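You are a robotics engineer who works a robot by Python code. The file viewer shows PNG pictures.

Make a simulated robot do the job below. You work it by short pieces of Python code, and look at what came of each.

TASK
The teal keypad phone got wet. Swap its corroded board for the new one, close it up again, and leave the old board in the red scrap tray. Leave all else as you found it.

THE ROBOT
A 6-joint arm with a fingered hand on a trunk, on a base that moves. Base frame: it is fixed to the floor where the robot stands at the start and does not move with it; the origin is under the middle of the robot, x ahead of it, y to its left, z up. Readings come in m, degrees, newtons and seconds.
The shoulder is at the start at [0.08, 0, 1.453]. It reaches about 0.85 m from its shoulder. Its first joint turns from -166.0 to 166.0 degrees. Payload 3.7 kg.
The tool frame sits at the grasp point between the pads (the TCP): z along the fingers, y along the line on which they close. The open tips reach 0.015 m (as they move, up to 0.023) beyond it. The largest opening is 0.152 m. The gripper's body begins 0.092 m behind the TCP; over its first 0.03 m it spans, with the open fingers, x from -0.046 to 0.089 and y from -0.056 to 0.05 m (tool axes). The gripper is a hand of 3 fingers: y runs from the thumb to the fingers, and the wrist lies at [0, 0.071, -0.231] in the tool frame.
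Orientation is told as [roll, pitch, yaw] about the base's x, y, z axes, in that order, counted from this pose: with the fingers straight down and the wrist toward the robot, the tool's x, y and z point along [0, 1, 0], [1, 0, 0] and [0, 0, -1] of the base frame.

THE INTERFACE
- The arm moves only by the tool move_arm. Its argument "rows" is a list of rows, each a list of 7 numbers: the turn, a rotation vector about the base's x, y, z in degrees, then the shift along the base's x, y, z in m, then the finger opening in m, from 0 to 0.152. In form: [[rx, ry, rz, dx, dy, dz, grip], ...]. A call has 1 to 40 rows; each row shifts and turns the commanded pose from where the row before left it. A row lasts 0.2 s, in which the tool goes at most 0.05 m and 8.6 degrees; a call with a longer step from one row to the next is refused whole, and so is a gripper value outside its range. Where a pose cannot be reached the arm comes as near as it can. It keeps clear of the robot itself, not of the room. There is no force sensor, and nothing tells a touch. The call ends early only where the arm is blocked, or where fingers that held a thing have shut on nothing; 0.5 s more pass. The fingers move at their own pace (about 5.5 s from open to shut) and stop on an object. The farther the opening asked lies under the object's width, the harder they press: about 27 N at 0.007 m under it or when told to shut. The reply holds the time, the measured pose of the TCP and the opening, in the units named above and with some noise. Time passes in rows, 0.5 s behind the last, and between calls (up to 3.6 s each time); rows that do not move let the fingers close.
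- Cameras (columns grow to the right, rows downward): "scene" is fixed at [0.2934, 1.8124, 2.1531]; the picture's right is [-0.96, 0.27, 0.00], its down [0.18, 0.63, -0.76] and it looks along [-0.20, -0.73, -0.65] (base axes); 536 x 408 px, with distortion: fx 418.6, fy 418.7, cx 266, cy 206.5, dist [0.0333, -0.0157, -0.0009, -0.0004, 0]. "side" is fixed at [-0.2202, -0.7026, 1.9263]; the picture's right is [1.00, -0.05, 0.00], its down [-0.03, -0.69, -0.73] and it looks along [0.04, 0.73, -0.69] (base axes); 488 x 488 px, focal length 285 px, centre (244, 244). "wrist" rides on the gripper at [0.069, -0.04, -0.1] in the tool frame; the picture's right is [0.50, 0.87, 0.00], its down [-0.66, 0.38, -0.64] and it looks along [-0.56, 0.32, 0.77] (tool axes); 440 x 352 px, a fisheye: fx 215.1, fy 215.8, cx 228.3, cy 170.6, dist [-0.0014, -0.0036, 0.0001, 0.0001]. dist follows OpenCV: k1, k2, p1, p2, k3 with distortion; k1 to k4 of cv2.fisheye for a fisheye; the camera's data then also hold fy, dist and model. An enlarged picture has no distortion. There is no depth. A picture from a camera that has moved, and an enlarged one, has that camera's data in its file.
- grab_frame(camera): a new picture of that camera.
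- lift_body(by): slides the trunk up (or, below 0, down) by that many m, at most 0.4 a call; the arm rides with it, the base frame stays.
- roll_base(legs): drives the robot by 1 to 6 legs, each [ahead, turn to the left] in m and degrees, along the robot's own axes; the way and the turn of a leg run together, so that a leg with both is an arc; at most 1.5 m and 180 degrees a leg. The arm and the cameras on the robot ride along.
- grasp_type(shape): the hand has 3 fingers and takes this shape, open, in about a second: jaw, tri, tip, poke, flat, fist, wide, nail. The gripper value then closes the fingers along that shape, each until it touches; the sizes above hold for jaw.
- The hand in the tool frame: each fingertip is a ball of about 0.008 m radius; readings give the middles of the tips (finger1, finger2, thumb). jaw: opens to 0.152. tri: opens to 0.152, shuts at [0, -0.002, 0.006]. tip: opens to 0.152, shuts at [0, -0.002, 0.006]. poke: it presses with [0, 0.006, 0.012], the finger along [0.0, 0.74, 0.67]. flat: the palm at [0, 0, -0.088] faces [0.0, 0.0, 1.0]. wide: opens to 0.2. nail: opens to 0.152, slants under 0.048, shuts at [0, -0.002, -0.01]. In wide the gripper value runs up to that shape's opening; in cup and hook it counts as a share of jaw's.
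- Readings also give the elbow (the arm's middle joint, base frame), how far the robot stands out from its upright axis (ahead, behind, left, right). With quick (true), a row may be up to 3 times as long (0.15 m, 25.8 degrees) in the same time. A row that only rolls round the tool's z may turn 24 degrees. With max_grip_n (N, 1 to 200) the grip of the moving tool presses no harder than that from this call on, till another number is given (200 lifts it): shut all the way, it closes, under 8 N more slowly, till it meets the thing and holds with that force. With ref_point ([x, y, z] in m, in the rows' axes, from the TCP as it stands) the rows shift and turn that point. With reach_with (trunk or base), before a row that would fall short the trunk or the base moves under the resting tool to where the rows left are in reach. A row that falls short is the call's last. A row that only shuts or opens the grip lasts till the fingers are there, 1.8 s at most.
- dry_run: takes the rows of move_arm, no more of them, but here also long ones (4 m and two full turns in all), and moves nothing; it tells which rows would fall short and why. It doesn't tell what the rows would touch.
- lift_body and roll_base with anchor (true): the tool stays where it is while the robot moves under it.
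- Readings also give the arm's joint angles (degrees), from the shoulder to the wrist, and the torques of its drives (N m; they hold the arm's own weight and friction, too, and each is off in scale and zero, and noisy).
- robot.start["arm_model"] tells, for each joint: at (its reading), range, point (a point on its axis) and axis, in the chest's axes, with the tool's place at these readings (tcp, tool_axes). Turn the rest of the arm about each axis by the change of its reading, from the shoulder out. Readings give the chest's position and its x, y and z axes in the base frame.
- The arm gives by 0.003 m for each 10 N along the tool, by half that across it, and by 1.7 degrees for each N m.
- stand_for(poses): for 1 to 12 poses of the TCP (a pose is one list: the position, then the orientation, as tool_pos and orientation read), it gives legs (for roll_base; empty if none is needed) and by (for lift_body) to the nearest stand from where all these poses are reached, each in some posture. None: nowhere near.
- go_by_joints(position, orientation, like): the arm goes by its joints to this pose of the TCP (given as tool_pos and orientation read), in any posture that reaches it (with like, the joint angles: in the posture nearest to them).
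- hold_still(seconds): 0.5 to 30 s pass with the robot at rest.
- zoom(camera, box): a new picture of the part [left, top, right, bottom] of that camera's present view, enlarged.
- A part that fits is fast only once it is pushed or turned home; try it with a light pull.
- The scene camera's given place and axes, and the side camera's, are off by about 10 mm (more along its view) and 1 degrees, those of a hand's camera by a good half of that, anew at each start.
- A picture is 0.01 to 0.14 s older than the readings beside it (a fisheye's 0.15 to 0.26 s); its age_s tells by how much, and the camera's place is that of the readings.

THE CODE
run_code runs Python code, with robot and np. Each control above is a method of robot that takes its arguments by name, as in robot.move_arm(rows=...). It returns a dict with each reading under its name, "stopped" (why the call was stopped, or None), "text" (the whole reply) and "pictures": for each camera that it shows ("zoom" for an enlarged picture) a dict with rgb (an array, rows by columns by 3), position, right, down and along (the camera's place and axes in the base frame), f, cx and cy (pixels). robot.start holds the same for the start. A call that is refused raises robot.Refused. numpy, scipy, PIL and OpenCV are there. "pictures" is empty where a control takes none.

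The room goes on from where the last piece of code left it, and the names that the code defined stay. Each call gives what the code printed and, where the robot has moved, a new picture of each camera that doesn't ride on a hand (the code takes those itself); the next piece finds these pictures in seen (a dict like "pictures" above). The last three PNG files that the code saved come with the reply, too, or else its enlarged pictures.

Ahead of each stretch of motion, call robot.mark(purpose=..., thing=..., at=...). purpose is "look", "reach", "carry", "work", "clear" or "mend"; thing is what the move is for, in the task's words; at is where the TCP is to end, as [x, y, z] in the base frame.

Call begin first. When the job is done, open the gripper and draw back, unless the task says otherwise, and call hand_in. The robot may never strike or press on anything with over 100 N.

Request:
begin()

```text
The code runs in /workdir/runs/start0.
clock: 0.0
tool_pos: [0.2185, 0.4498, 0.9914]
orientation: [0.0, 0.0, -0.1]
grip_width: 0.1522
shape: jaw
fingertips: [[0.073, 0.0418, 0.0066], [-0.0734, 0.0426, 0.0059], [-0.0002, -0.0836, 0.0057]]
joint angles: [-65.1, 36.8, 0.0, 65.3, 40.1, -115.2, 78.4]
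joint torques: [0.24, 13.32, 1.14, 4.2, 0.38, -0.03, -0.01]
elbow: [0.1792, 0.2093, 1.2034]
trunk travel left (down, up): [-0.814, 0.026]
robot x, y, heading: [0.0003, 0.0021, -0.1]
stands out: [0.345, 0.268, 0.545, 0.304]
chest position: [0.0002, -0.0001, 1.453]
chest axes: [[1.0, 0.0, 0.0], [0.0, 1.0, -0.0002], [0.0, 0.0002, 1.0]]
at 0 s; pictures: scene, side
```

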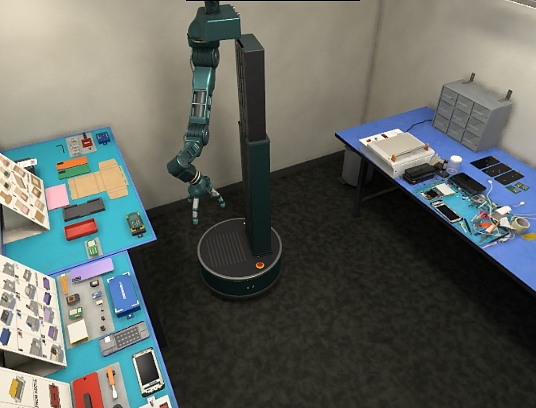

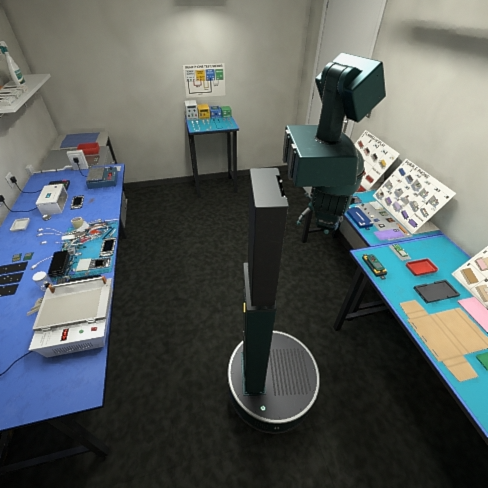

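```python
import os, json
from PIL import Image
print(robot.start.keys())
print(robot.start['arm_model'])
def save(p,name,s=1):
    im=Image.fromarray(p['rgb'])
    if s!=1: im=im.resize((int(im.width*s),int(im.height*s)),Image.LANCZOS)
    im.save(name)
def info(p): print({k:(v if k!='rgb' else v.shape) for k,v in p.items()})
z1=robot.zoom(camera='scene',box=[40,170,170,280])['pictures']['zoom']; save(z1,'a.png'); info(z1)
z2=robot.zoom(camera='side',box=[350,220,470,320])['pictures']['zoom']; save(z2,'b.png'); info(z2)
w=robot.grab_frame(camera='wrist')['pictures']['wrist']; save(w,'c.png',2); info(w)
```

```text
dict_keys(['stopped', 'text', 'clock', 'tool_pos', 'orientation', 'grip_width', 'shape', 'fingertips', 'joint angles', 'joint torques', 'elbow', 'trunk travel left (down, up)', 'robot x, y, heading', 'stands out', 'chest position', 'chest axes', 'pictures', 'arm_model'])
{'at': [-65.07, 36.79, 0.0, 65.28, 40.09, -115.17, 78.43], 'range': [[-164.0, 164.0], [-66.0, 124.0], [0.0, 0.0], [2.0, 147.0], [-164.0, 164.0], [-115.0, 55.0], [-172.0, 172.0]], 'point': [[0.08, -0.0002, 0.0983], [0.08, -0.0002, 0.0001], [0.1059, 0.0554, -0.0819], [0.178, 0.2106, -0.2522], [0.2156, 0.2915, -0.269], [0.289, 0.4493, -0.2318], [0.244, 0.4493, -0.2854]], 'axis': [[0.0, 0.0002, -1.0], [0.9068, -0.4215, -0.0001], [0.0, 0.0, 0.0], [0.9068, -0.4215, -0.0001], [0.4122, 0.8867, 0.2092], [0.7505, -0.2003, -0.6298], [-0.6428, 0.0, -0.766]], 'slides': [False, False, False, False, False, False, False], 'tcp': [0.2182, 0.4493, -0.4624], 'tool_axes': [[-0.0002, 1.0, 0.0001], [1.0, 0.0002, -0.0001], [-0.0001, 0.0001, -1.0]]}
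{'position': array([0.2934, 1.8124, 2.1531]), 'right': array([-0.9631,  0.269 ,  0.    ]), 'down': array([ 0.1753,  0.6278, -0.7584]), 'along': array([-0.204 , -0.7304, -0.6518]), 'f': 1558.7, 'cx': 863.2, 'cy': 135.3, 'age_s': 0.048, 'rgb': (408, 536, 3)}
{'position': array([-0.2202, -0.7026,  1.9263]), 'right': array([ 0.9987, -0.0503,  0.    ]), 'down': array([-0.0345, -0.6852, -0.7276]), 'along': array([ 0.0366,  0.7266, -0.6861]), 'f': 1158.7, 'cx': -431.1, 'cy': 138.3, 'age_s': 0.049, 'rgb': (488, 488, 3)}
{'position': array([0.1791, 0.5182, 1.0906]), 'right': array([0.8662, 0.4996, 0.0012]), 'down': array([ 0.3814, -0.663 ,  0.6442]), 'along': array([ 0.3226, -0.5576, -0.7649]), 'f': 215.1, 'cx': 228.3, 'cy': 170.6, 'fy': 215.8, 'dist': array([-0.0014, -0.0036,  0.0001,  0.0001]), 'model': 'fisheye', 'age_s': 0.197, 'rgb': (352, 440, 3)}
at 0 s; pictures: a.png, b.png, c.png
```

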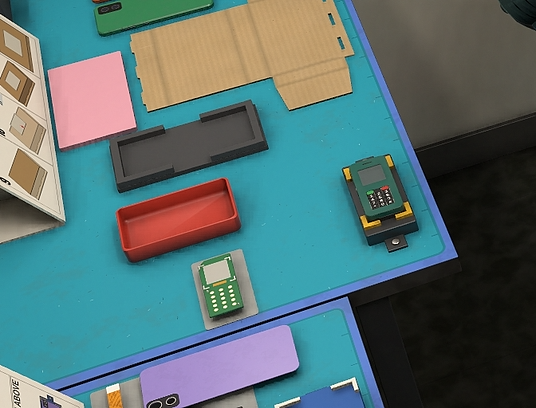

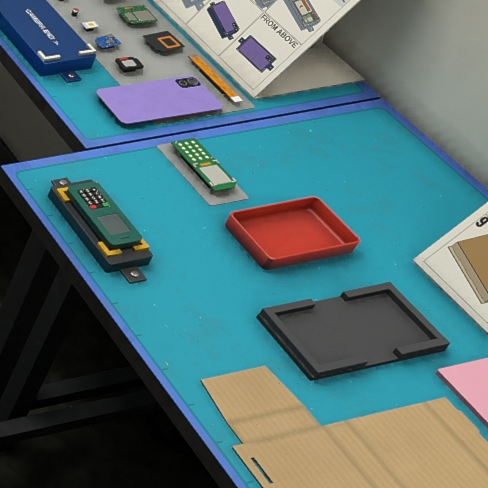

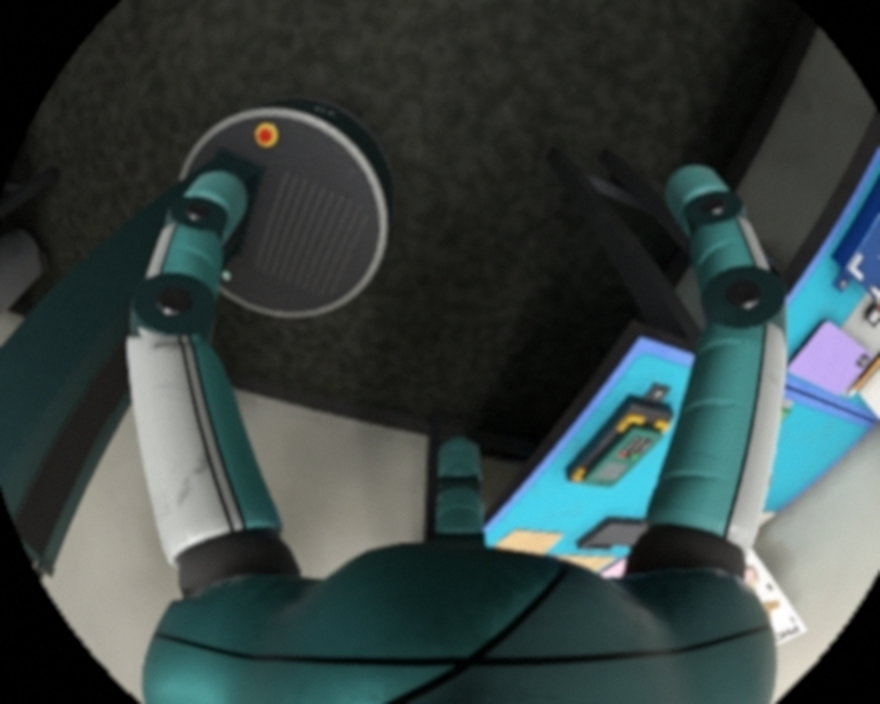

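```python
def Z(cam,box,name=None,s=1):
    p=robot.zoom(camera=cam,box=box)['pictures']['zoom']
    if name: save(p,name,s)
    return p
za=Z('scene',[114,204,158,242],'a.png',1.6)
zb=Z('side',[355,247,395,287],'b.png',1.6)
zc=Z('wrist',[275,185,345,255],'c.png',1.6)
info(za);info(zb);info(zc)
```

```text
{'position': array([0.2934, 1.8124, 2.1531]), 'right': array([-0.9631,  0.269 ,  0.    ]), 'down': array([ 0.1753,  0.6278, -0.7584]), 'along': array([-0.204 , -0.7304, -0.6518]), 'f': 4505.5, 'cx': 1662.0, 'cy': 26.5, 'age_s': 0.048, 'rgb': (408, 536, 3)}
{'position': array([-0.2202, -0.7026,  1.9263]), 'right': array([ 0.9987, -0.0503,  0.    ]), 'down': array([-0.0345, -0.6852, -0.7276]), 'along': array([ 0.0366,  0.7266, -0.6861]), 'f': 3476.1, 'cx': -1354.2, 'cy': -36.6, 'age_s': 0.049, 'rgb': (488, 488, 3)}
{'position': array([0.1791, 0.5182, 1.0906]), 'right': array([0.8662, 0.4996, 0.0012]), 'down': array([ 0.3814, -0.663 ,  0.6442]), 'along': array([ 0.3226, -0.5576, -0.7649]), 'f': 1045.2, 'cx': -231.3, 'cy': -57.5, 'age_s': 0.197, 'rgb': (440, 440, 3)}
at 0 s; pictures: a.png, b.png, c.png
```

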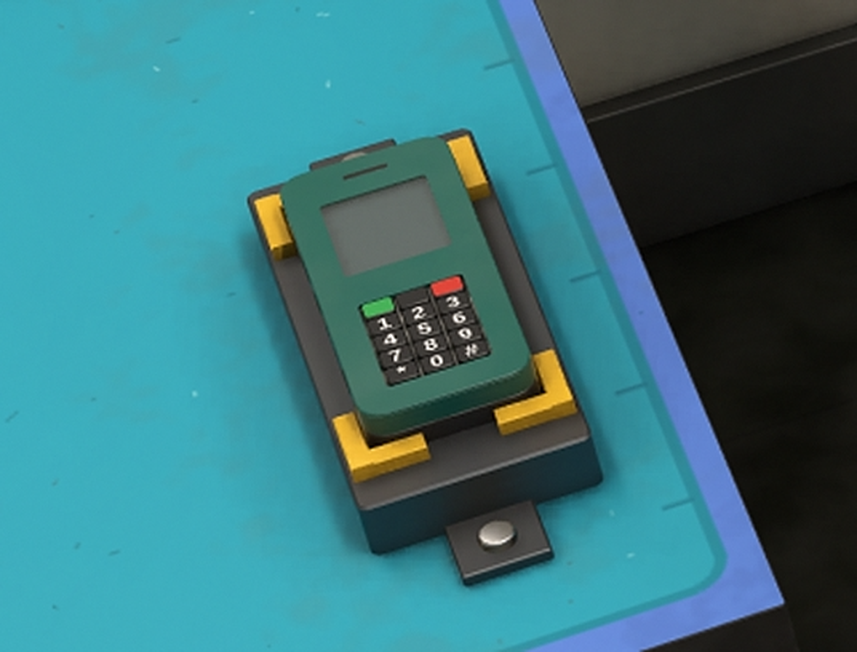

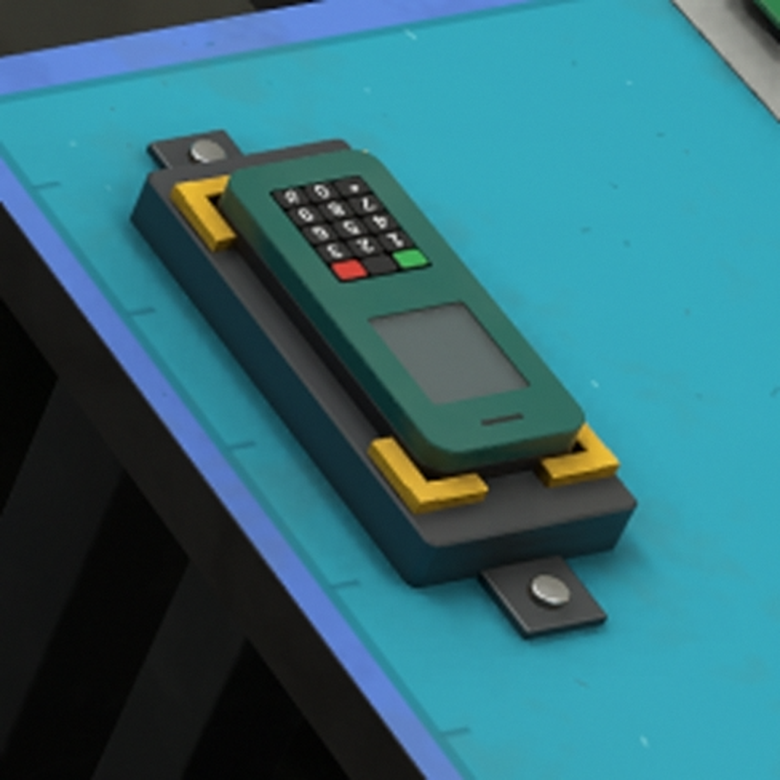

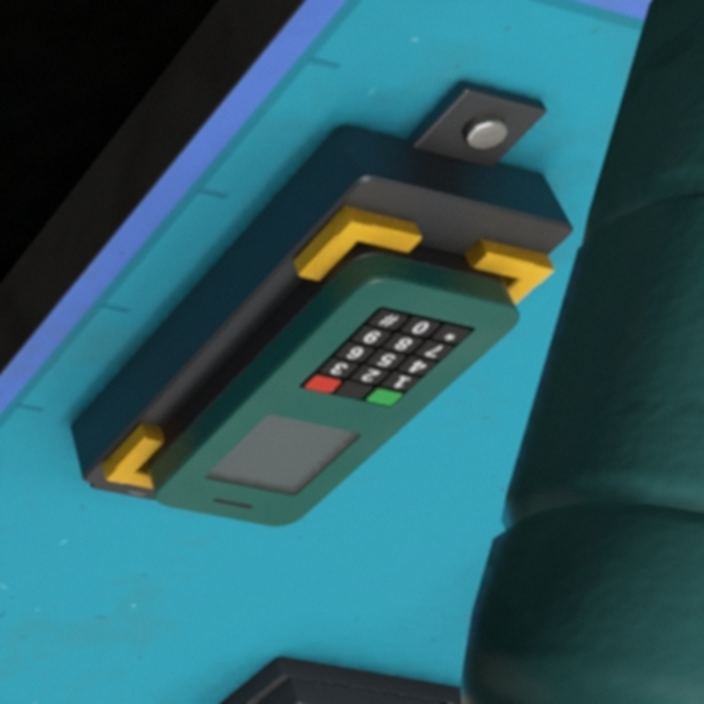

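```python
zd=Z('scene',[78,232,112,262],'a.png',1.6)
ze=Z('side',[385,238,417,270],'b.png',1.6)
zf=Z('side',[407,268,463,314],'c.png',1.6)
```

```text
at 0 s; pictures: a.png, b.png, c.png
```

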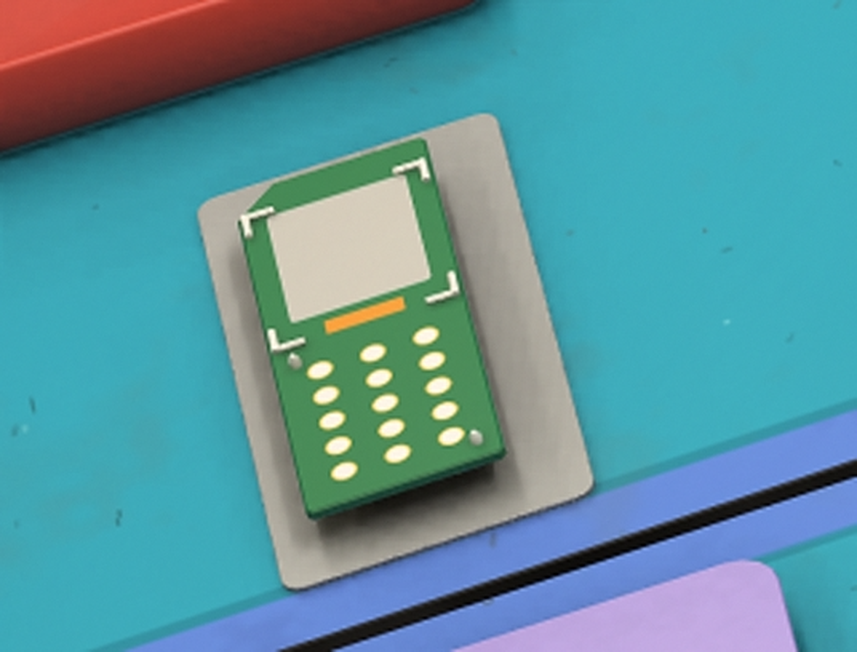

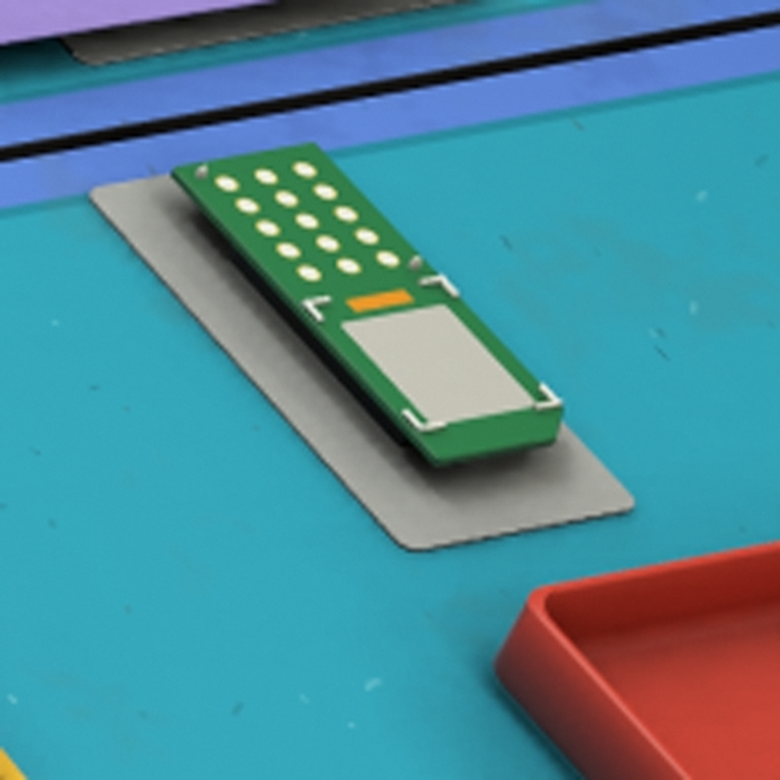

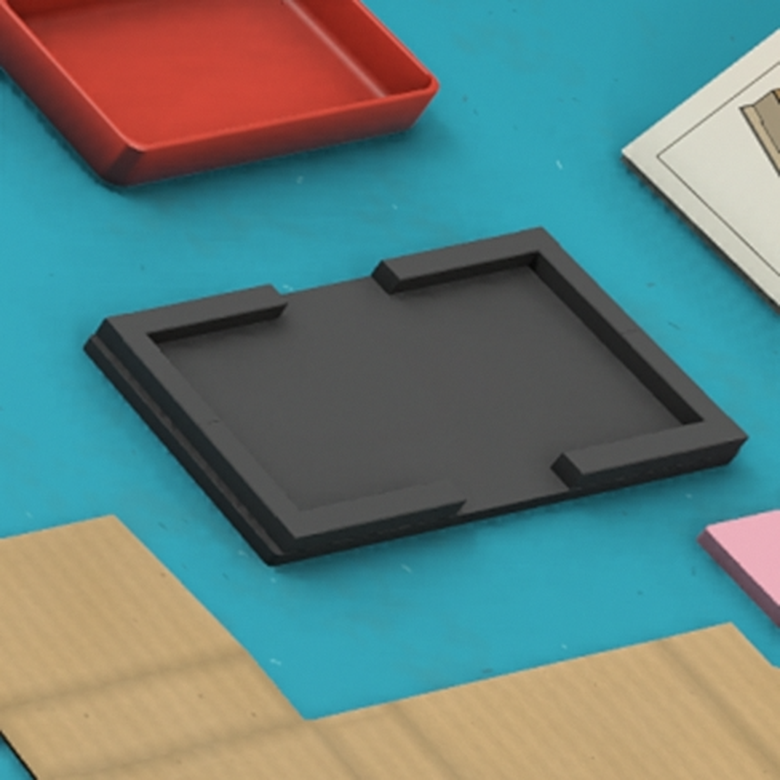

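```python
zg=Z('scene',[56,192,112,246],'a.png',1.6)
zh=Z('side',[345,125,460,240],'b.png',1.8)
zi=Z('scene',[0,110,160,270],'c.png',1.8)
```

```text
at 0 s; pictures: a.png, b.png, c.png
```

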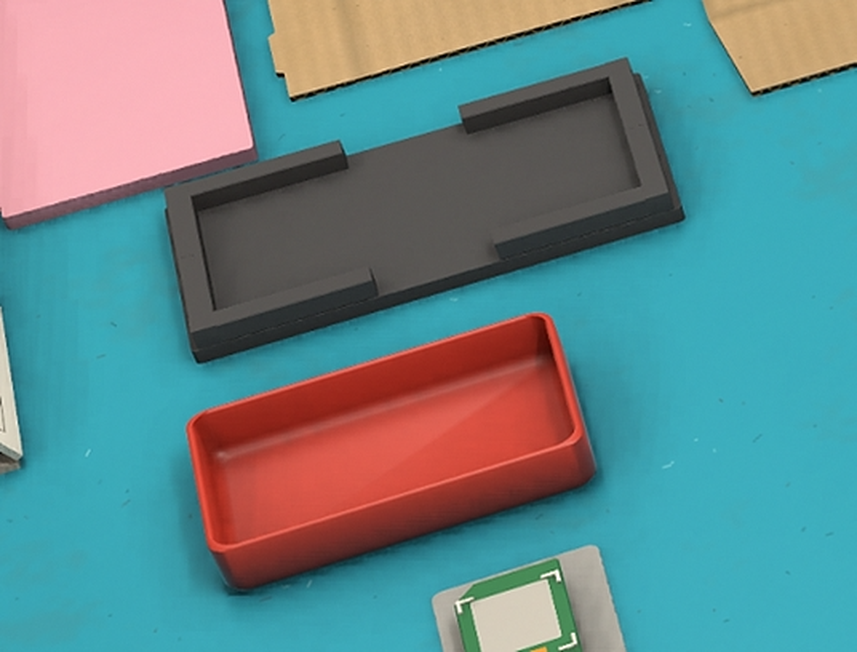

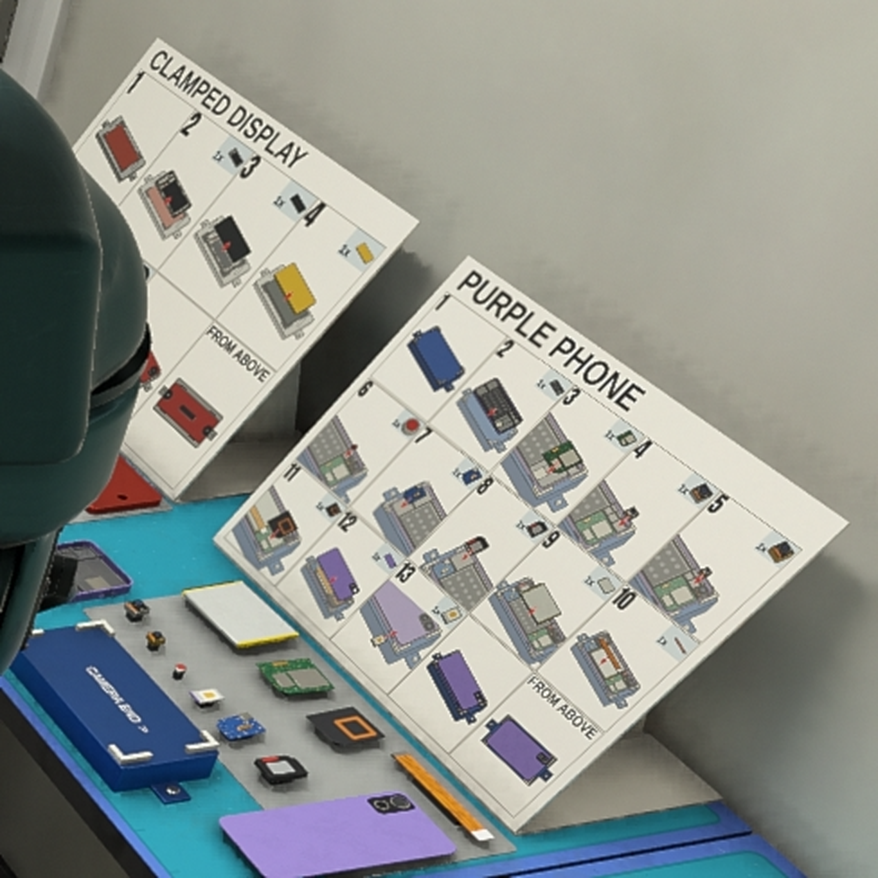

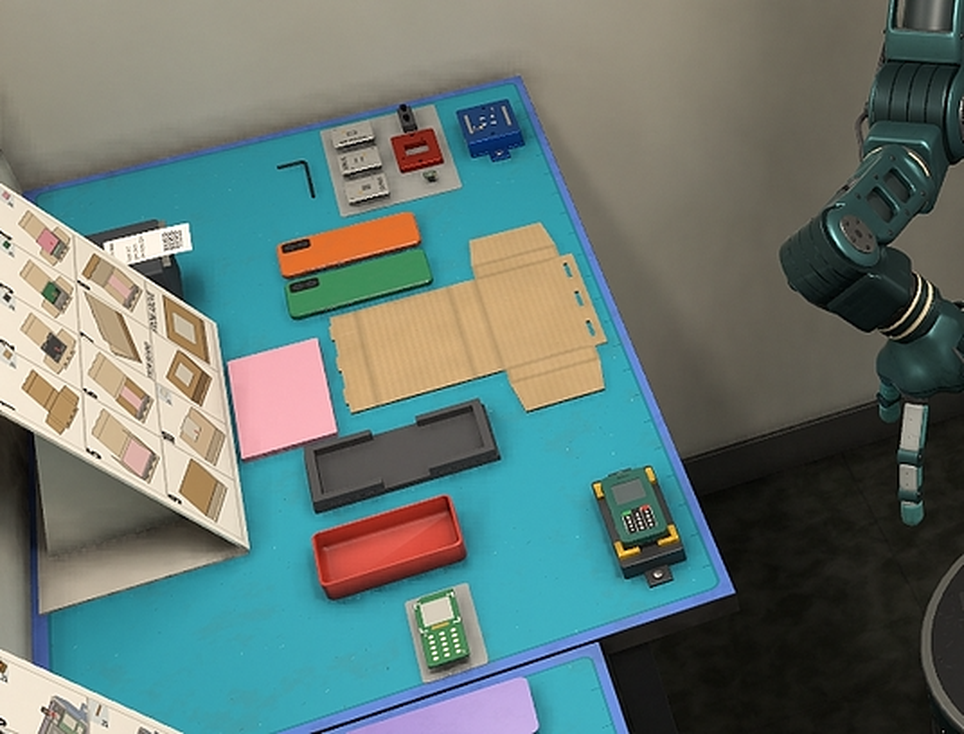

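```python
import cv2
from scipy.spatial.transform import Rotation as Rot
np.set_printoptions(precision=4,suppress=True,linewidth=150)
def ray(p,u,v,s=1):
    u=(u+0.5)/s-0.5; v=(v+0.5)/s-0.5
    fy=p.get('fy',p['f'])
    if p.get('model')=='fisheye':
        K=np.array([[p['f'],0,p['cx']],[0,fy,p['cy']],[0,0,1]])
        x,y=cv2.fisheye.undistortPoints(np.array([[[u,v]]],float),K,np.array(p['dist']))[0,0]
    elif 'dist' in p:
        K=np.array([[p['f'],0,p['cx']],[0,fy,p['cy']],[0,0,1]])
        x,y=cv2.undistortPoints(np.array([[[u,v]]],float),K,np.array(p['dist']))[0,0]
    else: x,y=(u-p['cx'])/p['f'],(v-p['cy'])/fy
    d=x*p['right']+y*p['down']+p['along']
    return np.array(p['position']),d/np.linalg.norm(d)
def tri(rs):
    A=np.zeros((3,3));b=np.zeros(3)
    for o,d in rs:
        M=np.eye(3)-np.outer(d,d);A+=M;b+=M@o
    X=np.linalg.solve(A,b)
    return X,np.array([np.linalg.norm(np.cross(X-o,d)) for o,d in rs])
def onz(r,z):
    o,d=r; return o+d*(z-o[2])/d[2]
P={'TL':[(321,207),(530,385),(296,493)],'TR':[(426,177),(435,404),(207,477)],'BR':[(452,246),(369,319),(268,414)],'BL':[(345,277),(463,303),(360,435)],'g':[(378,307),(410,259),(384,397)],'r':[(447,286),(349,270),(323,384)],'screw':[(497,534),(207,150),(487,133)]}
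for k,v in P.items():
    rs=[ray(p,*uv,1.6) for p,uv in zip((za,zb,zc),v)]
    print(k,*tri(rs),'|',*tri(rs[:2]))
Q={'b_cornerBR':[(505,452),(172,169)],'b_BL':[(311,514),(316,143)],'b_TR':[(425,139),(436,461)],'mat1':[(198,207),(637,506)],'mat2':[(494,112),(408,551)],'mat3':[(596,492),(88,189)]}
for k,v in Q.items():
    print(k,*tri([ray(p,*uv,1.6) for p,uv in zip((zd,ze),v)]))
Q={'red_near_-y':[(548,312),(132,152)],'red_far_-y':[(187,417),(440,88)],'blk_near+y':[(669,189),(107,318)],'blk_far+y':[(191,333),(543,228)],'blk_far-y':[(166,189),(747,437)],'blk_near-y':[(627,59),(294,540)]}
for k,v in Q.items():
    print(k,*tri([ray(p,*uv,1.6) for p,uv in zip((zg,zf),v)]))
```

```text
TL [0.5271 0.246  0.8475] [0.0144 0.0096 0.013 ] | [0.5215 0.2364 0.8459] [0.0089 0.0089]
TR [0.4999 0.2408 0.8475] [0.015  0.0096 0.0133] | [0.4939 0.2314 0.8458] [0.0093 0.0093]
BR [0.4938 0.2709 0.8476] [0.0145 0.0096 0.0125] | [0.4884 0.2619 0.8457] [0.0093 0.0093]
BL [0.5213 0.2756 0.8474] [0.0137 0.0096 0.0123] | [0.5162 0.2665 0.8453] [0.0088 0.0088]
g [0.5129 0.2914 0.8483] [0.0136 0.0097 0.0123] | [0.5079 0.2822 0.8461] [0.0087 0.0087]
r [0.4952 0.2882 0.8485] [0.014  0.0096 0.0125] | [0.4899 0.279  0.8463] [0.0088 0.0088]
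screw [0.4898 0.3586 0.8228] [0.0132 0.0097 0.0114] | [0.4855 0.3504 0.8196] [0.009 0.009]
b_cornerBR [0.6606 0.4155 0.8219] [0.0082 0.0082]
b_BL [0.6973 0.4222 0.8219] [0.0084 0.0084]
b_TR [0.6781 0.3203 0.8226] [0.0082 0.0082]
mat1 [0.7257 0.3152 0.811 ] [0.0082 0.0082]
mat2 [0.6679 0.3037 0.8119] [0.0085 0.0085]
mat3 [0.6462 0.4205 0.8114] [0.0087 0.0087]
red_near_-y [0.6824 0.19   0.8342] [0.0083 0.0083]
red_far_-y [0.8113 0.2146 0.8336] [0.0073 0.0073]
blk_near+y [0.64   0.1205 0.8296] [0.0088 0.0088]
blk_far+y [0.8177 0.1544 0.8258] [0.0084 0.0084]
blk_far-y [0.8341 0.0617 0.8265] [0.0086 0.0086]
blk_near-y [0.6581 0.0282 0.8279] [0.0089 0.0089]
at 0 s; pictures: none, as the robot has not moved
```

```python
zh1=Z('scene',[180,170,236,230],'a.png',1.8)
zh2=Z('side',[292,190,352,250],'b.png',1.8)
zh3=Z('wrist',[200,205,260,275],'c.png',1.6)
```

```text
at 0 s; pictures: a.png, b.png, c.png
```

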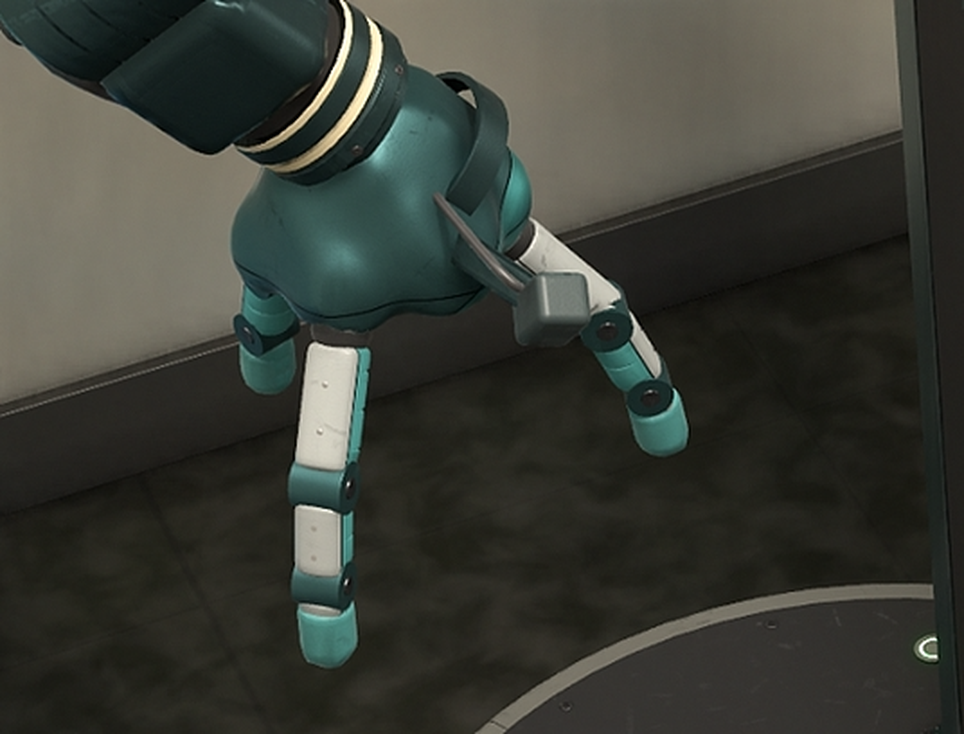

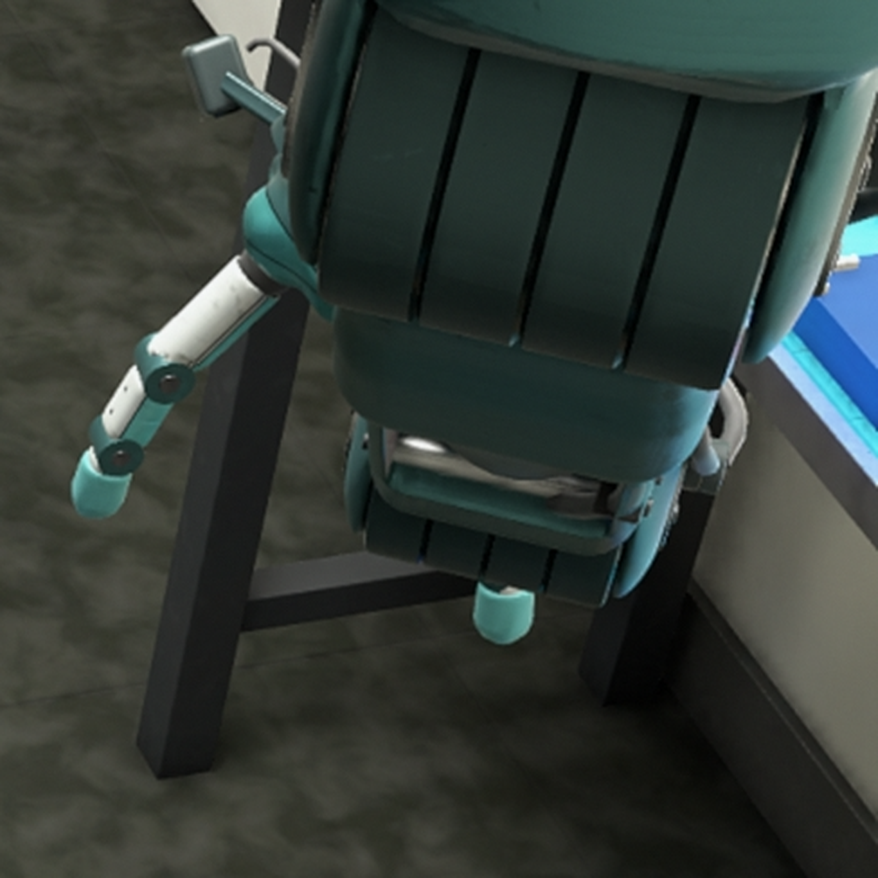

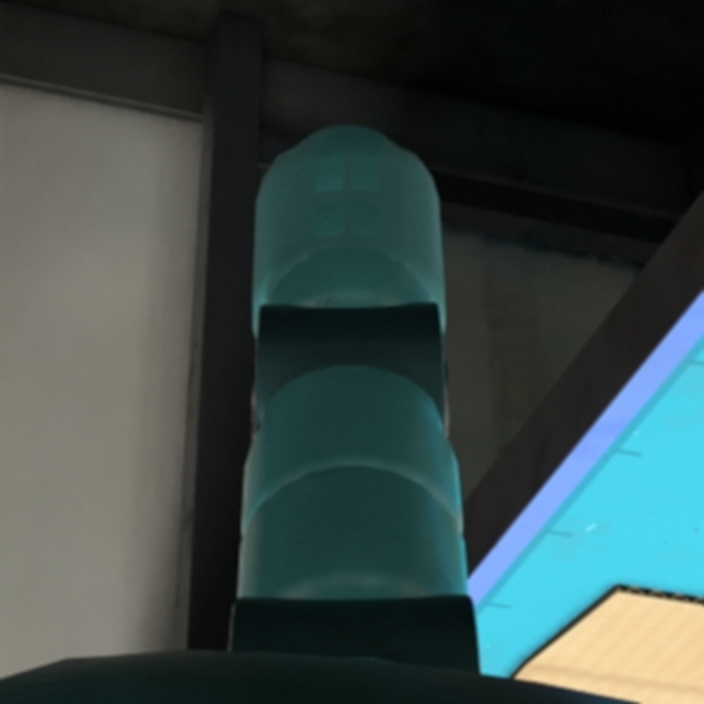

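```python
from scipy.optimize import least_squares
AM=robot.start['arm_model']
R0=np.array([[0,1,0],[1,0,0],[0,0,-1.]]).T
def Rtool(o): return Rot.from_euler('xyz',o,degrees=True).as_matrix()@R0
def fk(q):
    Rm=np.eye(3);t=np.zeros(3)
    for i in range(7):
        a=np.array(AM['axis'][i]);p=np.array(AM['point'][i])
        if np.linalg.norm(a)<.5: continue
        Ri=Rot.from_rotvec(a/np.linalg.norm(a)*np.radians(q[i]-AM['at'][i])).as_matrix()
        t=Rm@(p-Ri@p)+t; Rm=Rm@Ri
    return Rm@np.array(AM['tcp'])+t, Rm@np.array(AM['tool_axes']).T
idx=[0,1,3,4,5,6]
lo=np.array(AM['range'])[idx,0];hi=np.array(AM['range'])[idx,1]
def ik(pos,o,base,q0):
    bx,by,bh,cz=base
    Rb=Rot.from_euler('z',bh,degrees=True).as_matrix()
    p=Rb.T@(np.array(pos)-[bx,by,cz]);Rt=Rb.T@Rtool(o)
    def f(x):
        q=np.zeros(7);q[idx]=x
        a,b=fk(q);return np.r_[(a-p)*1000,Rot.from_matrix(b@Rt.T).as_rotvec()*200]
    r=least_squares(f,np.clip(np.array(q0)[idx],lo+.01,hi-.01),bounds=(lo,hi),max_nfev=40)
    q=np.zeros(7);q[idx]=r.x
    return q,np.linalg.norm(r.fun),min(np.min(r.x-lo),np.min(hi-r.x))
for yaw,ty in((10.7,-79.3),(10.7,100.7),(-169.3,-79.3),(-169.3,100.7)):
    poses=[[.505,.283,.84,0,0,yaw],[.505,.283,.93,0,0,yaw],[.687,.37,.82,0,0,yaw],[.687,.37,.92,0,0,yaw],[.745,.235,.83,0,0,ty],[.745,.235,.9,0,0,ty],[.56,.15,.83,0,0,yaw]]
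    r=robot.stand_for(poses=poses); print(yaw,ty,r['text'])
```

```text
10.7 -79.3 legs: None
by: None
10.7 100.7 legs: None
by: None
-169.3 -79.3 legs: [[0.0, 9.5], [0.4562, 0.0], [0.0, -9.5]]
by: 0.0
-169.3 100.7 legs: [[0.0, 33.7], [0.2704, 0.0], [0.0, -33.7]]
by: -0.1
at 0 s; pictures: scene, side
```

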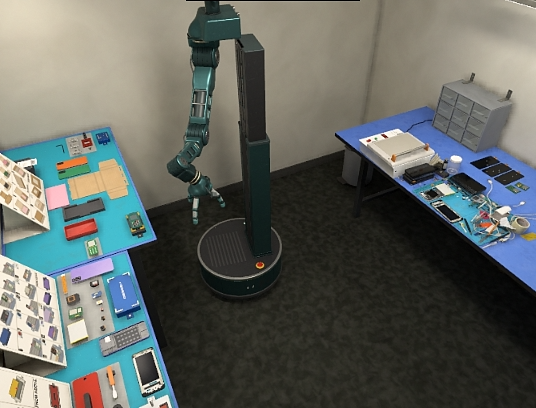

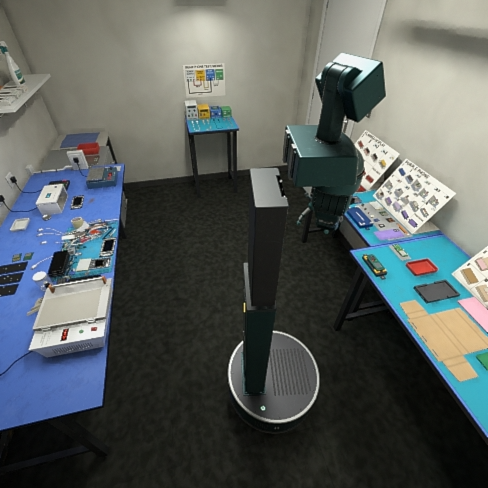

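```python
S0=robot.start['pictures']
print(onz(ray(S0['side'],337,329),0), onz(ray(zh2,175,772,1.8),0))
zl=Z('side',[280,225,420,365],'a.png',1.6)
for uv in [(229,380),(319,380)]: print(onz(ray(S0['side'],*uv),0.2))
for uv in [(350,250),(487,470)]: print('edge',onz(ray(S0['side'],*uv),0.81))
seeds=[[-20,40,0,60,0,-50,0],[-20,40,0,60,0,-50,170],[-20,40,0,60,0,-50,-170],AM['at']]
def best(pos,o,base):
    rs=[ik(pos,o,base,s) for s in seeds]
    rs.sort(key=lambda r:(round(r[1]),-r[2])); return rs[0]
for base in [(0.2,0.12,0,1.3),(0.2,0.12,0,1.2),(0.15,0.25,0,1.25),(0.25,0.0,0,1.25),(0.3,0,0,1.3)]:
    print(base)
    for pos,yaw in [([.505,.283,.84],190.7),([.505,.283,.84],10.7),([.687,.37,.82],190.7),([.687,.37,.82],10.7),([.745,.235,.83],100.7),([.745,.235,.83],-79.3),([.56,.15,.83],190.7)]:
        q,e,m=best(pos,[0,0,yaw],base); print('  ',pos,yaw,q.round(0),round(e,1),round(m))
```

```text
[0.5312 0.3761 0.    ] [0.4761 1.3262 0.    ]
[-0.2744 -0.0308  0.2   ]
[ 0.2526 -0.0573  0.2   ]
edge [0.4282 0.401  0.81  ]
edge [ 0.5407 -0.5788  0.81  ]
(0.2, 0.12, 0, 1.3)
   [0.505, 0.283, 0.84] 190.7 [ -44.  -10.    0.  133.  -21.  -88. -153.] 0.0 14
   [0.505, 0.283, 0.84] 10.7 [ -37.  -13.    0.  123.   18. -115.   37.] 120.3 0
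   [0.687, 0.37, 0.82] 190.7 [ -35.   21.    0.   89.  -16.  -73. -156.] 0.0 16
   [0.687, 0.37, 0.82] 10.7 [ -29.   57.    0.   19.   13. -115.   20.] 4.9 0
   [0.745, 0.235, 0.83] 100.7 [ -22.   35.    0.   67.  -41. -106.  -89.] 0.0 9
   [0.745, 0.235, 0.83] -79.3 [  -5.   34.    0.   70.   41. -103.   95.] 0.0 12
   [0.56, 0.15, 0.83] 190.7 [ -3. -11.   0. 132.   7. -80. 172.] 6.2 0
(0.2, 0.12, 0, 1.2)
   [0.505, 0.283, 0.84] 190.7 [ -44.    3.    0.  147.  -23. -113. -163.] 0.0 0
   [0.505, 0.283, 0.84] 10.7 [ -39.  -20.    0.  143.   19. -115.   43.] 166.6 0
   [0.687, 0.37, 0.82] 190.7 [ -35.   27.    0.  102.  -15.  -92. -161.] 0.0 11
   [0.687, 0.37, 0.82] 10.7 [ -29.   73.    0.    2.   13. -115.   21.] 32.4 0
   [0.745, 0.235, 0.83] 100.7 [ -22.   39.    0.   80.  -46. -115. -103.] 19.9 0
   [0.745, 0.235, 0.83] -79.3 [  -5.   38.    0.   83.   46. -115.  108.] 7.3 0
   [0.56, 0.15, 0.83] 190.7 [  -2.    0.    0.  146.    7. -106.  172.] 16.3 0
(0.15, 0.25, 0, 1.25)
   [0.505, 0.283, 0.84] 190.7 [ -2.  -7.   0. 142.   8. -95. 172.] 13.1 0
   [0.505, 0.283, 0.84] 10.7 [  -6.  -20.    0.  134.   -3. -115.   -7.] 154.7 0
   [0.687, 0.37, 0.82] 190.7 [ -17.   22.    0.   99.   -6.  -81. -172.] 12.2 0
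   [0.687, 0.37, 0.82] 10.7 [ -14.   69.    0.    2.    2. -115.    4.] 16.2 0
   [0.745, 0.235, 0.83] 100.7 [  -6.   40.    0.   69.  -41. -101. -105.] 0.0 14
   [0.745, 0.235, 0.83] -79.3 [   9.   46.    0.   56.   41. -112.   83.] 0.0 3
   [0.56, 0.15, 0.83] 190.7 [ 23.   5.   0. 127.  21. -96. 155.] 0.0 17
(0.25, 0.0, 0, 1.25)
   [0.505, 0.283, 0.84] 190.7 [ -69.    7.    0.  127.  -35. -106. -140.] 0.0 9
   [0.505, 0.283, 0.84] 10.7 [ -55.    0.    0.  120.   36. -115.   69.] 118.0 0
   [0.687, 0.37, 0.82] 190.7 [ -51.   31.    0.   83.  -25.  -82. -143.] 0.0 29
   [0.687, 0.37, 0.82] 10.7 [ -42.   65.    0.   14.   21. -113.   33.] 0.1 2
   [0.745, 0.235, 0.83] 100.7 [ -37.   41.    0.   63.  -41. -115.  -81.] 24.3 0
   [0.745, 0.235, 0.83] -79.3 [ -21.   32.    0.   84.   40. -103.  115.] 0.0 12
   [0.56, 0.15, 0.83] 190.7 [ -41.   -6.    0.  140.  -19.  -97. -159.] 0.0 7
(0.3, 0, 0, 1.3)
   [0.505, 0.283, 0.84] 190.7 [ -78.    0.    0.  122.  -37. -102. -127.] 0.0 13
   [0.505, 0.283, 0.84] 10.7 [ -61.   -1.    0.  115.   36. -115.   72.] 82.5 0
   [0.687, 0.37, 0.82] 190.7 [ -56.   24.    0.   85.  -28.  -79. -136.] 0.0 36
   [0.687, 0.37, 0.82] 10.7 [ -46.   53.    0.   29.   24. -115.   39.] 6.3 0
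   [0.745, 0.235, 0.83] 100.7 [ -40.   30.    0.   73.  -40. -115.  -77.] 24.2 0
   [0.745, 0.235, 0.83] -79.3 [-24.  21.   0.  91.  39. -99. 114.] 0.0 16
   [0.56, 0.15, 0.83] 190.7 [ -51.  -18.    0.  137.  -25.  -87. -145.] 0.0 10
at 0 s; pictures: a.png
```

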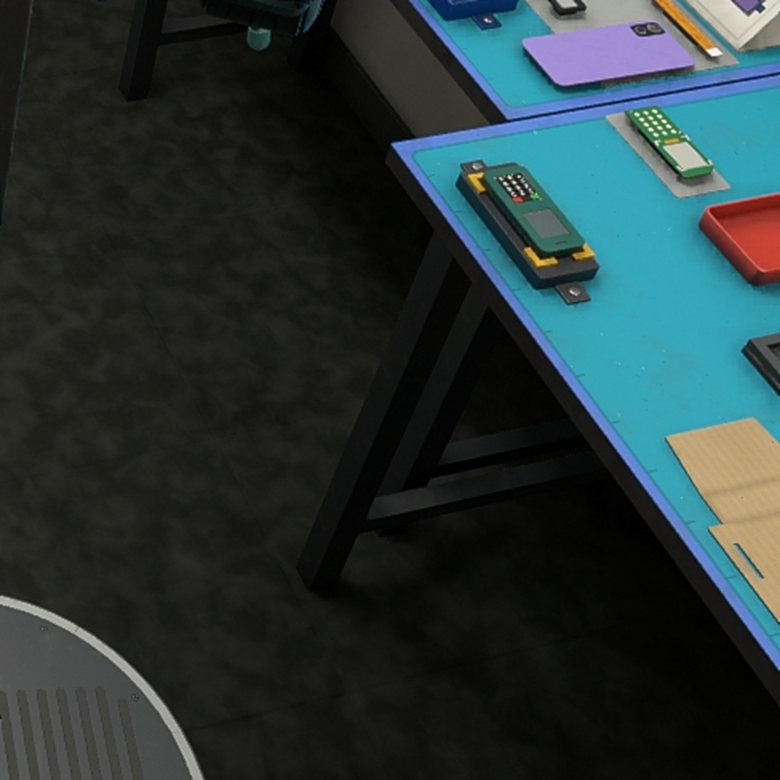

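```python
T=[([.505,.283,.84],190.7),([.505,.283,.91],190.7),([.687,.37,.82],190.7),([.687,.37,.89],190.7),([.745,.235,.83],100.7),([.745,.235,.88],100.7),([.58,.17,.83],190.7),([.58,.17,.89],190.7)]
out=[]
for L in (0.16,0.19,0.22,0.25):
  for th in (1,15,30):
    t=np.radians(th);bx,by=L*np.sin(t)/t,L*(1-np.cos(t))/t
    for cz in (1.28,1.32,1.36):
        rs=[ik(p,[0,0,y],(bx,by,th,cz),[-20,20,0,90,-25,-85,-140 if y>150 else -90]) for p,y in T]
        out.append((round(max(r[1] for r in rs),1),-round(min(r[2] for r in rs),1),round(min(r[0][1] for r in rs)),round(min(r[0][3] for r in rs)),L,th,cz))
out.sort()
for o in out[:22]: print([float(x) for x in o])
```

```text
[0.0, -9.0, -6.0, 21.0, 0.22, 1.0, 1.36]
[0.0, -5.7, -9.0, 42.0, 0.22, 15.0, 1.36]
[0.0, -2.9, -10.0, 45.0, 0.25, 1.0, 1.36]
[0.0, -2.8, -14.0, 57.0, 0.25, 15.0, 1.36]
[0.0, -2.5, -3.0, 38.0, 0.19, 15.0, 1.32]
[0.0, -2.0, 3.0, 38.0, 0.19, 1.0, 1.28]
[0.0, -1.9, -4.0, 43.0, 0.22, 1.0, 1.32]
[0.0, -1.4, -7.0, 55.0, 0.22, 15.0, 1.32]
[0.0, -1.0, 0.0, 50.0, 0.19, 15.0, 1.28]
[0.0, -0.2, 5.0, 27.0, 0.16, 15.0, 1.28]
[1.7, -8.8, 0.0, 13.0, 0.19, 1.0, 1.32]
[3.4, -4.0, -4.0, 13.0, 0.19, 15.0, 1.36]
[6.8, -5.0, 7.0, 13.0, 0.16, 1.0, 1.28]
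[7.8, -1.4, 2.0, 13.0, 0.16, 15.0, 1.32]
[10.4, -0.0, -15.0, 61.0, 0.25, 30.0, 1.36]
[11.3, -0.0, -10.0, 47.0, 0.22, 30.0, 1.36]
[11.9, -0.0, -6.0, 19.0, 0.19, 30.0, 1.36]
[12.5, -0.0, -12.0, 66.0, 0.25, 15.0, 1.32]
[13.2, -0.0, -8.0, 57.0, 0.25, 1.0, 1.32]
[13.6, -0.0, -13.0, 70.0, 0.25, 30.0, 1.32]
[13.8, -11.0, -2.0, 13.0, 0.19, 1.0, 1.36]
[14.5, -0.0, -8.0, 59.0, 0.22, 30.0, 1.32]
at 0 s; pictures: none, as the robot has not moved
```

```python
for L,th,cz in [(0.22,8,1.35),(0.21,12,1.34)]:
    t=np.radians(th);bx,by=L*np.sin(t)/t,L*(1-np.cos(t))/t
    print(L,th,cz,bx,by)
    for p,y in T+[([.505,.283,.96],190.7),([.6,.3,.82],190.7),([.77,.37,.82],190.7)]:
        q,e,m=ik(p,[0,0,y],(bx,by,th,cz),[-20,20,0,90,-25,-85,-140 if y>150 else -90]); print('  ',p,y,q.round(0),round(e,1),round(m))
base=(0.219,0.0153,8,1.35)
p0=np.array([0.219,0.0153,0])+Rot.from_euler('z',8,degrees=True).apply([0.2185,0.4498,0.9914-0.103]); print(p0)
q=AM['at']
for s in np.linspace(0,1,11):
    p=p0+(np.array([.505,.283,.93])-p0)*s
    q,e,m=ik(p,[0,0,8+182.7*s],base,q); print(p,round(8+182.7*s),q.round(0),round(e,1))
```

```text
0.22 8 1.35 0.21928586093589603 0.015333961159535104
   [0.505, 0.283, 0.84] 190.7 [ -53.   -2.    0.  113.  -30.  -84. -134.] 0.0 31
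   [0.505, 0.283, 0.91] 190.7 [ -53.    2.    0.  125.  -30.  -98. -142.] 0.0 17
   [0.687, 0.37, 0.82] 190.7 [ -38.   29.    0.   65.  -25.  -62. -139.] 0.0 33
   [0.687, 0.37, 0.89] 190.7 [ -38.   30.    0.   79.  -23.  -75. -145.] 0.0 27
   [0.745, 0.235, 0.83] 100.7 [-25.  43.   0.  40. -37. -99. -69.] 0.0 16
   [0.745, 0.235, 0.88] 100.7 [ -25.   41.    0.   55.  -39. -109.  -77.] 0.0 6
   [0.58, 0.17, 0.83] 190.7 [ -24.   -7.    0.  117.  -14.  -72. -159.] 0.0 13
   [0.58, 0.17, 0.89] 190.7 [ -24.   -4.    0.  127.  -13.  -85. -163.] 0.0 9
   [0.505, 0.283, 0.96] 190.7 [ -53.    8.    0.  131.  -31. -108. -148.] 0.0 7
   [0.6, 0.3, 0.82] 190.7 [ -40.    9.    0.   96.  -24.  -73. -142.] 0.0 30
   [0.77, 0.37, 0.82] 190.7 [ -31.   47.    0.   31.  -26.  -44. -138.] 0.0 29
0.21 12 1.34 0.2084680919175134 0.021910879378284946
   [0.505, 0.283, 0.84] 190.7 [ -45.   -2.    0.  116.  -28.  -84. -138.] 0.0 31
   [0.505, 0.283, 0.91] 190.7 [ -45.    3.    0.  127.  -28.  -99. -146.] 0.0 16
   [0.687, 0.37, 0.82] 190.7 [ -32.   29.    0.   67.  -23.  -63. -142.] 0.0 30
   [0.687, 0.37, 0.89] 190.7 [ -32.   30.    0.   80.  -21.  -76. -148.] 0.0 24
   [0.745, 0.235, 0.83] 100.7 [-19.  44.   0.  42. -38. -99. -71.] 0.0 16
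   [0.745, 0.235, 0.88] 100.7 [ -19.   42.    0.   56.  -40. -109.  -79.] 0.0 6
   [0.58, 0.17, 0.83] 190.7 [ -16.   -6.    0.  118.  -11.  -73. -163.] 0.0 9
   [0.58, 0.17, 0.89] 190.7 [ -16.   -3.    0.  128.  -11.  -87. -166.] 0.0 6
   [0.505, 0.283, 0.96] 190.7 [ -45.    8.    0.  133.  -30. -109. -151.] 0.0 6
   [0.6, 0.3, 0.82] 190.7 [ -34.    9.    0.   98.  -23.  -74. -145.] 0.0 27
   [0.77, 0.37, 0.82] 190.7 [ -26.   46.    0.   35.  -24.  -46. -142.] 0.0 30
[0.3728 0.4911 0.8884]
[0.3728 0.4911 0.8884] 8 [ -65.   37.    0.   65.   40. -115.   78.] 0.8
[0.386  0.4703 0.8926] 26 [ -65.   53.    0.   28.   31. -115.   52.] 35.7
[0.3992 0.4495 0.8967] 45 [ -64.   65.    0.    2.   18. -112.   28.] 38.3
[0.4124 0.4287 0.9009] 63 [ -65.   65.    0.    2.    7. -115.   10.] 44.9
[0.4257 0.4079 0.905 ] 81 [ -65.   64.    0.    2.   -6. -115.   -9.] 57.2
[0.4389 0.3871 0.9092] 99 [ -65.   64.    0.    2.  -18. -115.  -28.] 70.1
[0.4521 0.3663 0.9134] 118 [ -65.   64.    0.    2.  -28. -114.  -45.] 87.0
[0.4653 0.3454 0.9175] 136 [ -65.   63.    0.    2.  -36. -109.  -62.] 108.2
[0.4786 0.3246 0.9217] 154 [ -63.   62.    0.    2.  -41. -102.  -79.] 131.5
[0.4918 0.3038 0.9258] 172 [-61.  62.   0.   2. -42. -93. -97.] 155.5
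[0.505 0.283 0.93 ] 191 [ -55.   62.    0.    2.  -37.  -83. -118.] 178.3
at 0 s; pictures: none, as the robot has not moved
```

```python
import time
t0=time.time()
rs=[robot.grab_frame(camera='wrist') for i in range(8)]
print(time.time()-t0, rs[0].keys()); print(rs[0]['text'])
for r in rs:
    p=r['pictures']['wrist']; print(p['position'],p['right'],p['along'],r.get('tool_pos'),r.get('orientation'),r.get('clock'))
f_th=Z('wrist',[75,72,140,137],'a.png',1.6)
f_f1=Z('wrist',[318,70,383,135],'b.png',1.6)
```

```text
2.507709503173828 dict_keys(['stopped', 'text', 'taken', 'pictures'])
taken
[0.1791 0.5182 1.0906] [0.8662 0.4996 0.0012] [ 0.3226 -0.5576 -0.7649] None None None
[0.1791 0.5182 1.0906] [0.8662 0.4996 0.0012] [ 0.3226 -0.5576 -0.7649] None None None
[0.1791 0.5182 1.0906] [0.8662 0.4996 0.0012] [ 0.3226 -0.5576 -0.7649] None None None
[0.1791 0.5182 1.0906] [0.8662 0.4996 0.0012] [ 0.3226 -0.5576 -0.7649] None None None
[0.1791 0.5182 1.0906] [0.8662 0.4996 0.0012] [ 0.3226 -0.5576 -0.7649] None None None
[0.1791 0.5182 1.0906] [0.8662 0.4996 0.0012] [ 0.3226 -0.5576 -0.7649] None None None
[0.1791 0.5182 1.0906] [0.8662 0.4996 0.0012] [ 0.3226 -0.5576 -0.7649] None None None
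[0.1791 0.5182 1.0906] [0.8662 0.4996 0.0012] [ 0.3226 -0.5576 -0.7649] None None None
at 0 s; pictures: a.png, b.png
```

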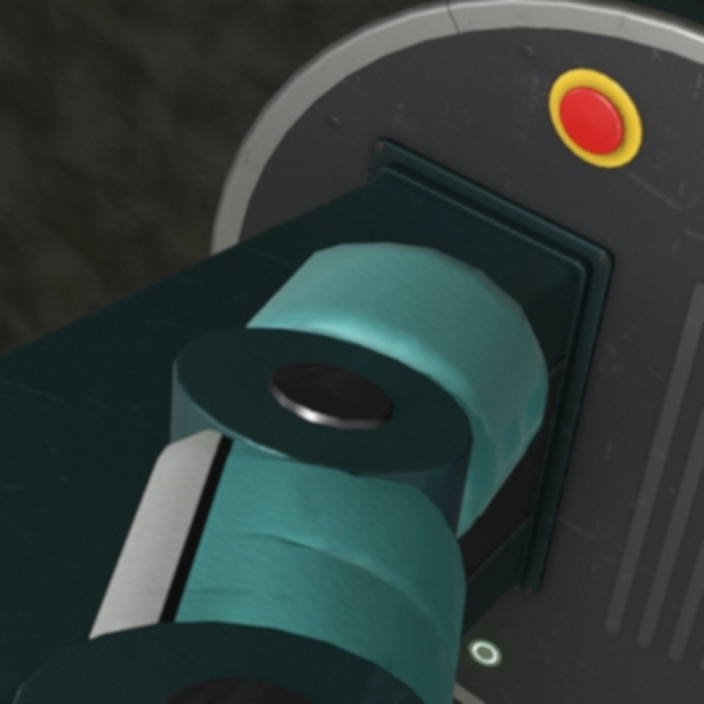

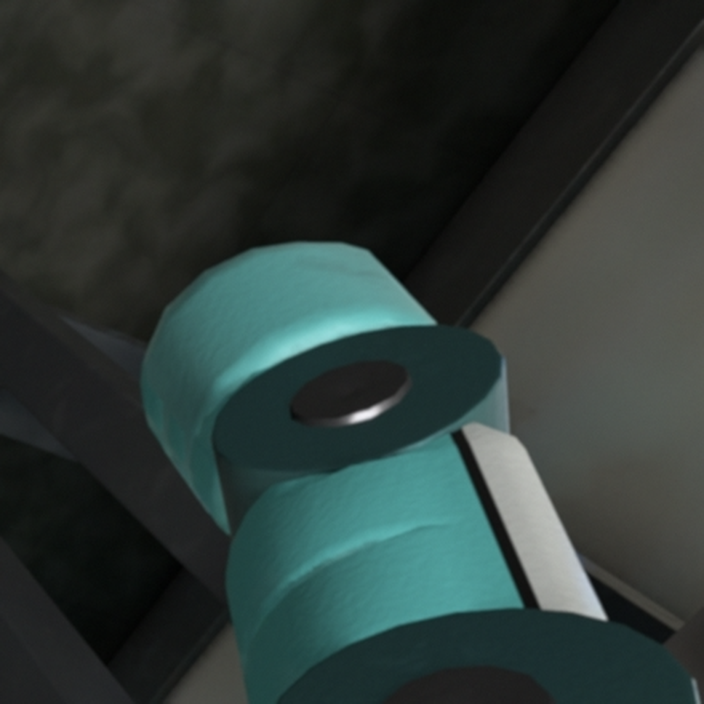

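```python
def show(r):
    for k in ('stopped','clock','tool_pos','orientation','grip_width','shape','fingertips','joint angles','joint torques','robot x, y, heading','chest position'):
        if k in r: print(k,':',np.array(r[k]).tolist() if r[k] is not None else None)
LOG={'s0':dict(r=robot.start,zc=zc,w=w)}
robot.mark(purpose='reach',thing='front cover of the teal keypad phone',at=[0.505,0.283,0.95])
r=robot.roll_base(legs=[[0.22,8]]); show(r)
w1=robot.grab_frame(camera='wrist')['pictures']['wrist']; save(w1,'a.png',2)
LOG['s1']=dict(r=r,w=w1)
```

```text
stopped : None
clock : 2.2
tool_pos : [0.3755, 0.4899, 0.9893]
orientation : [0.0, 0.2, 7.7]
grip_width : 0.1522
shape : jaw
fingertips : [[0.073, 0.0418, 0.0066], [-0.0734, 0.0426, 0.0059], [-0.0002, -0.0836, 0.0057]]
joint angles : [-65.1, 36.8, 0.0, 65.3, 40.1, -115.2, 78.4]
joint torques : [0.18, 13.47, 1.31, 4.1, 0.49, -0.02, -0.04]
robot x, y, heading : [0.2191, 0.0167, 7.6]
chest position : [0.2202, 0.0153, 1.4532]
at 2 s; pictures: scene, side, a.png
```

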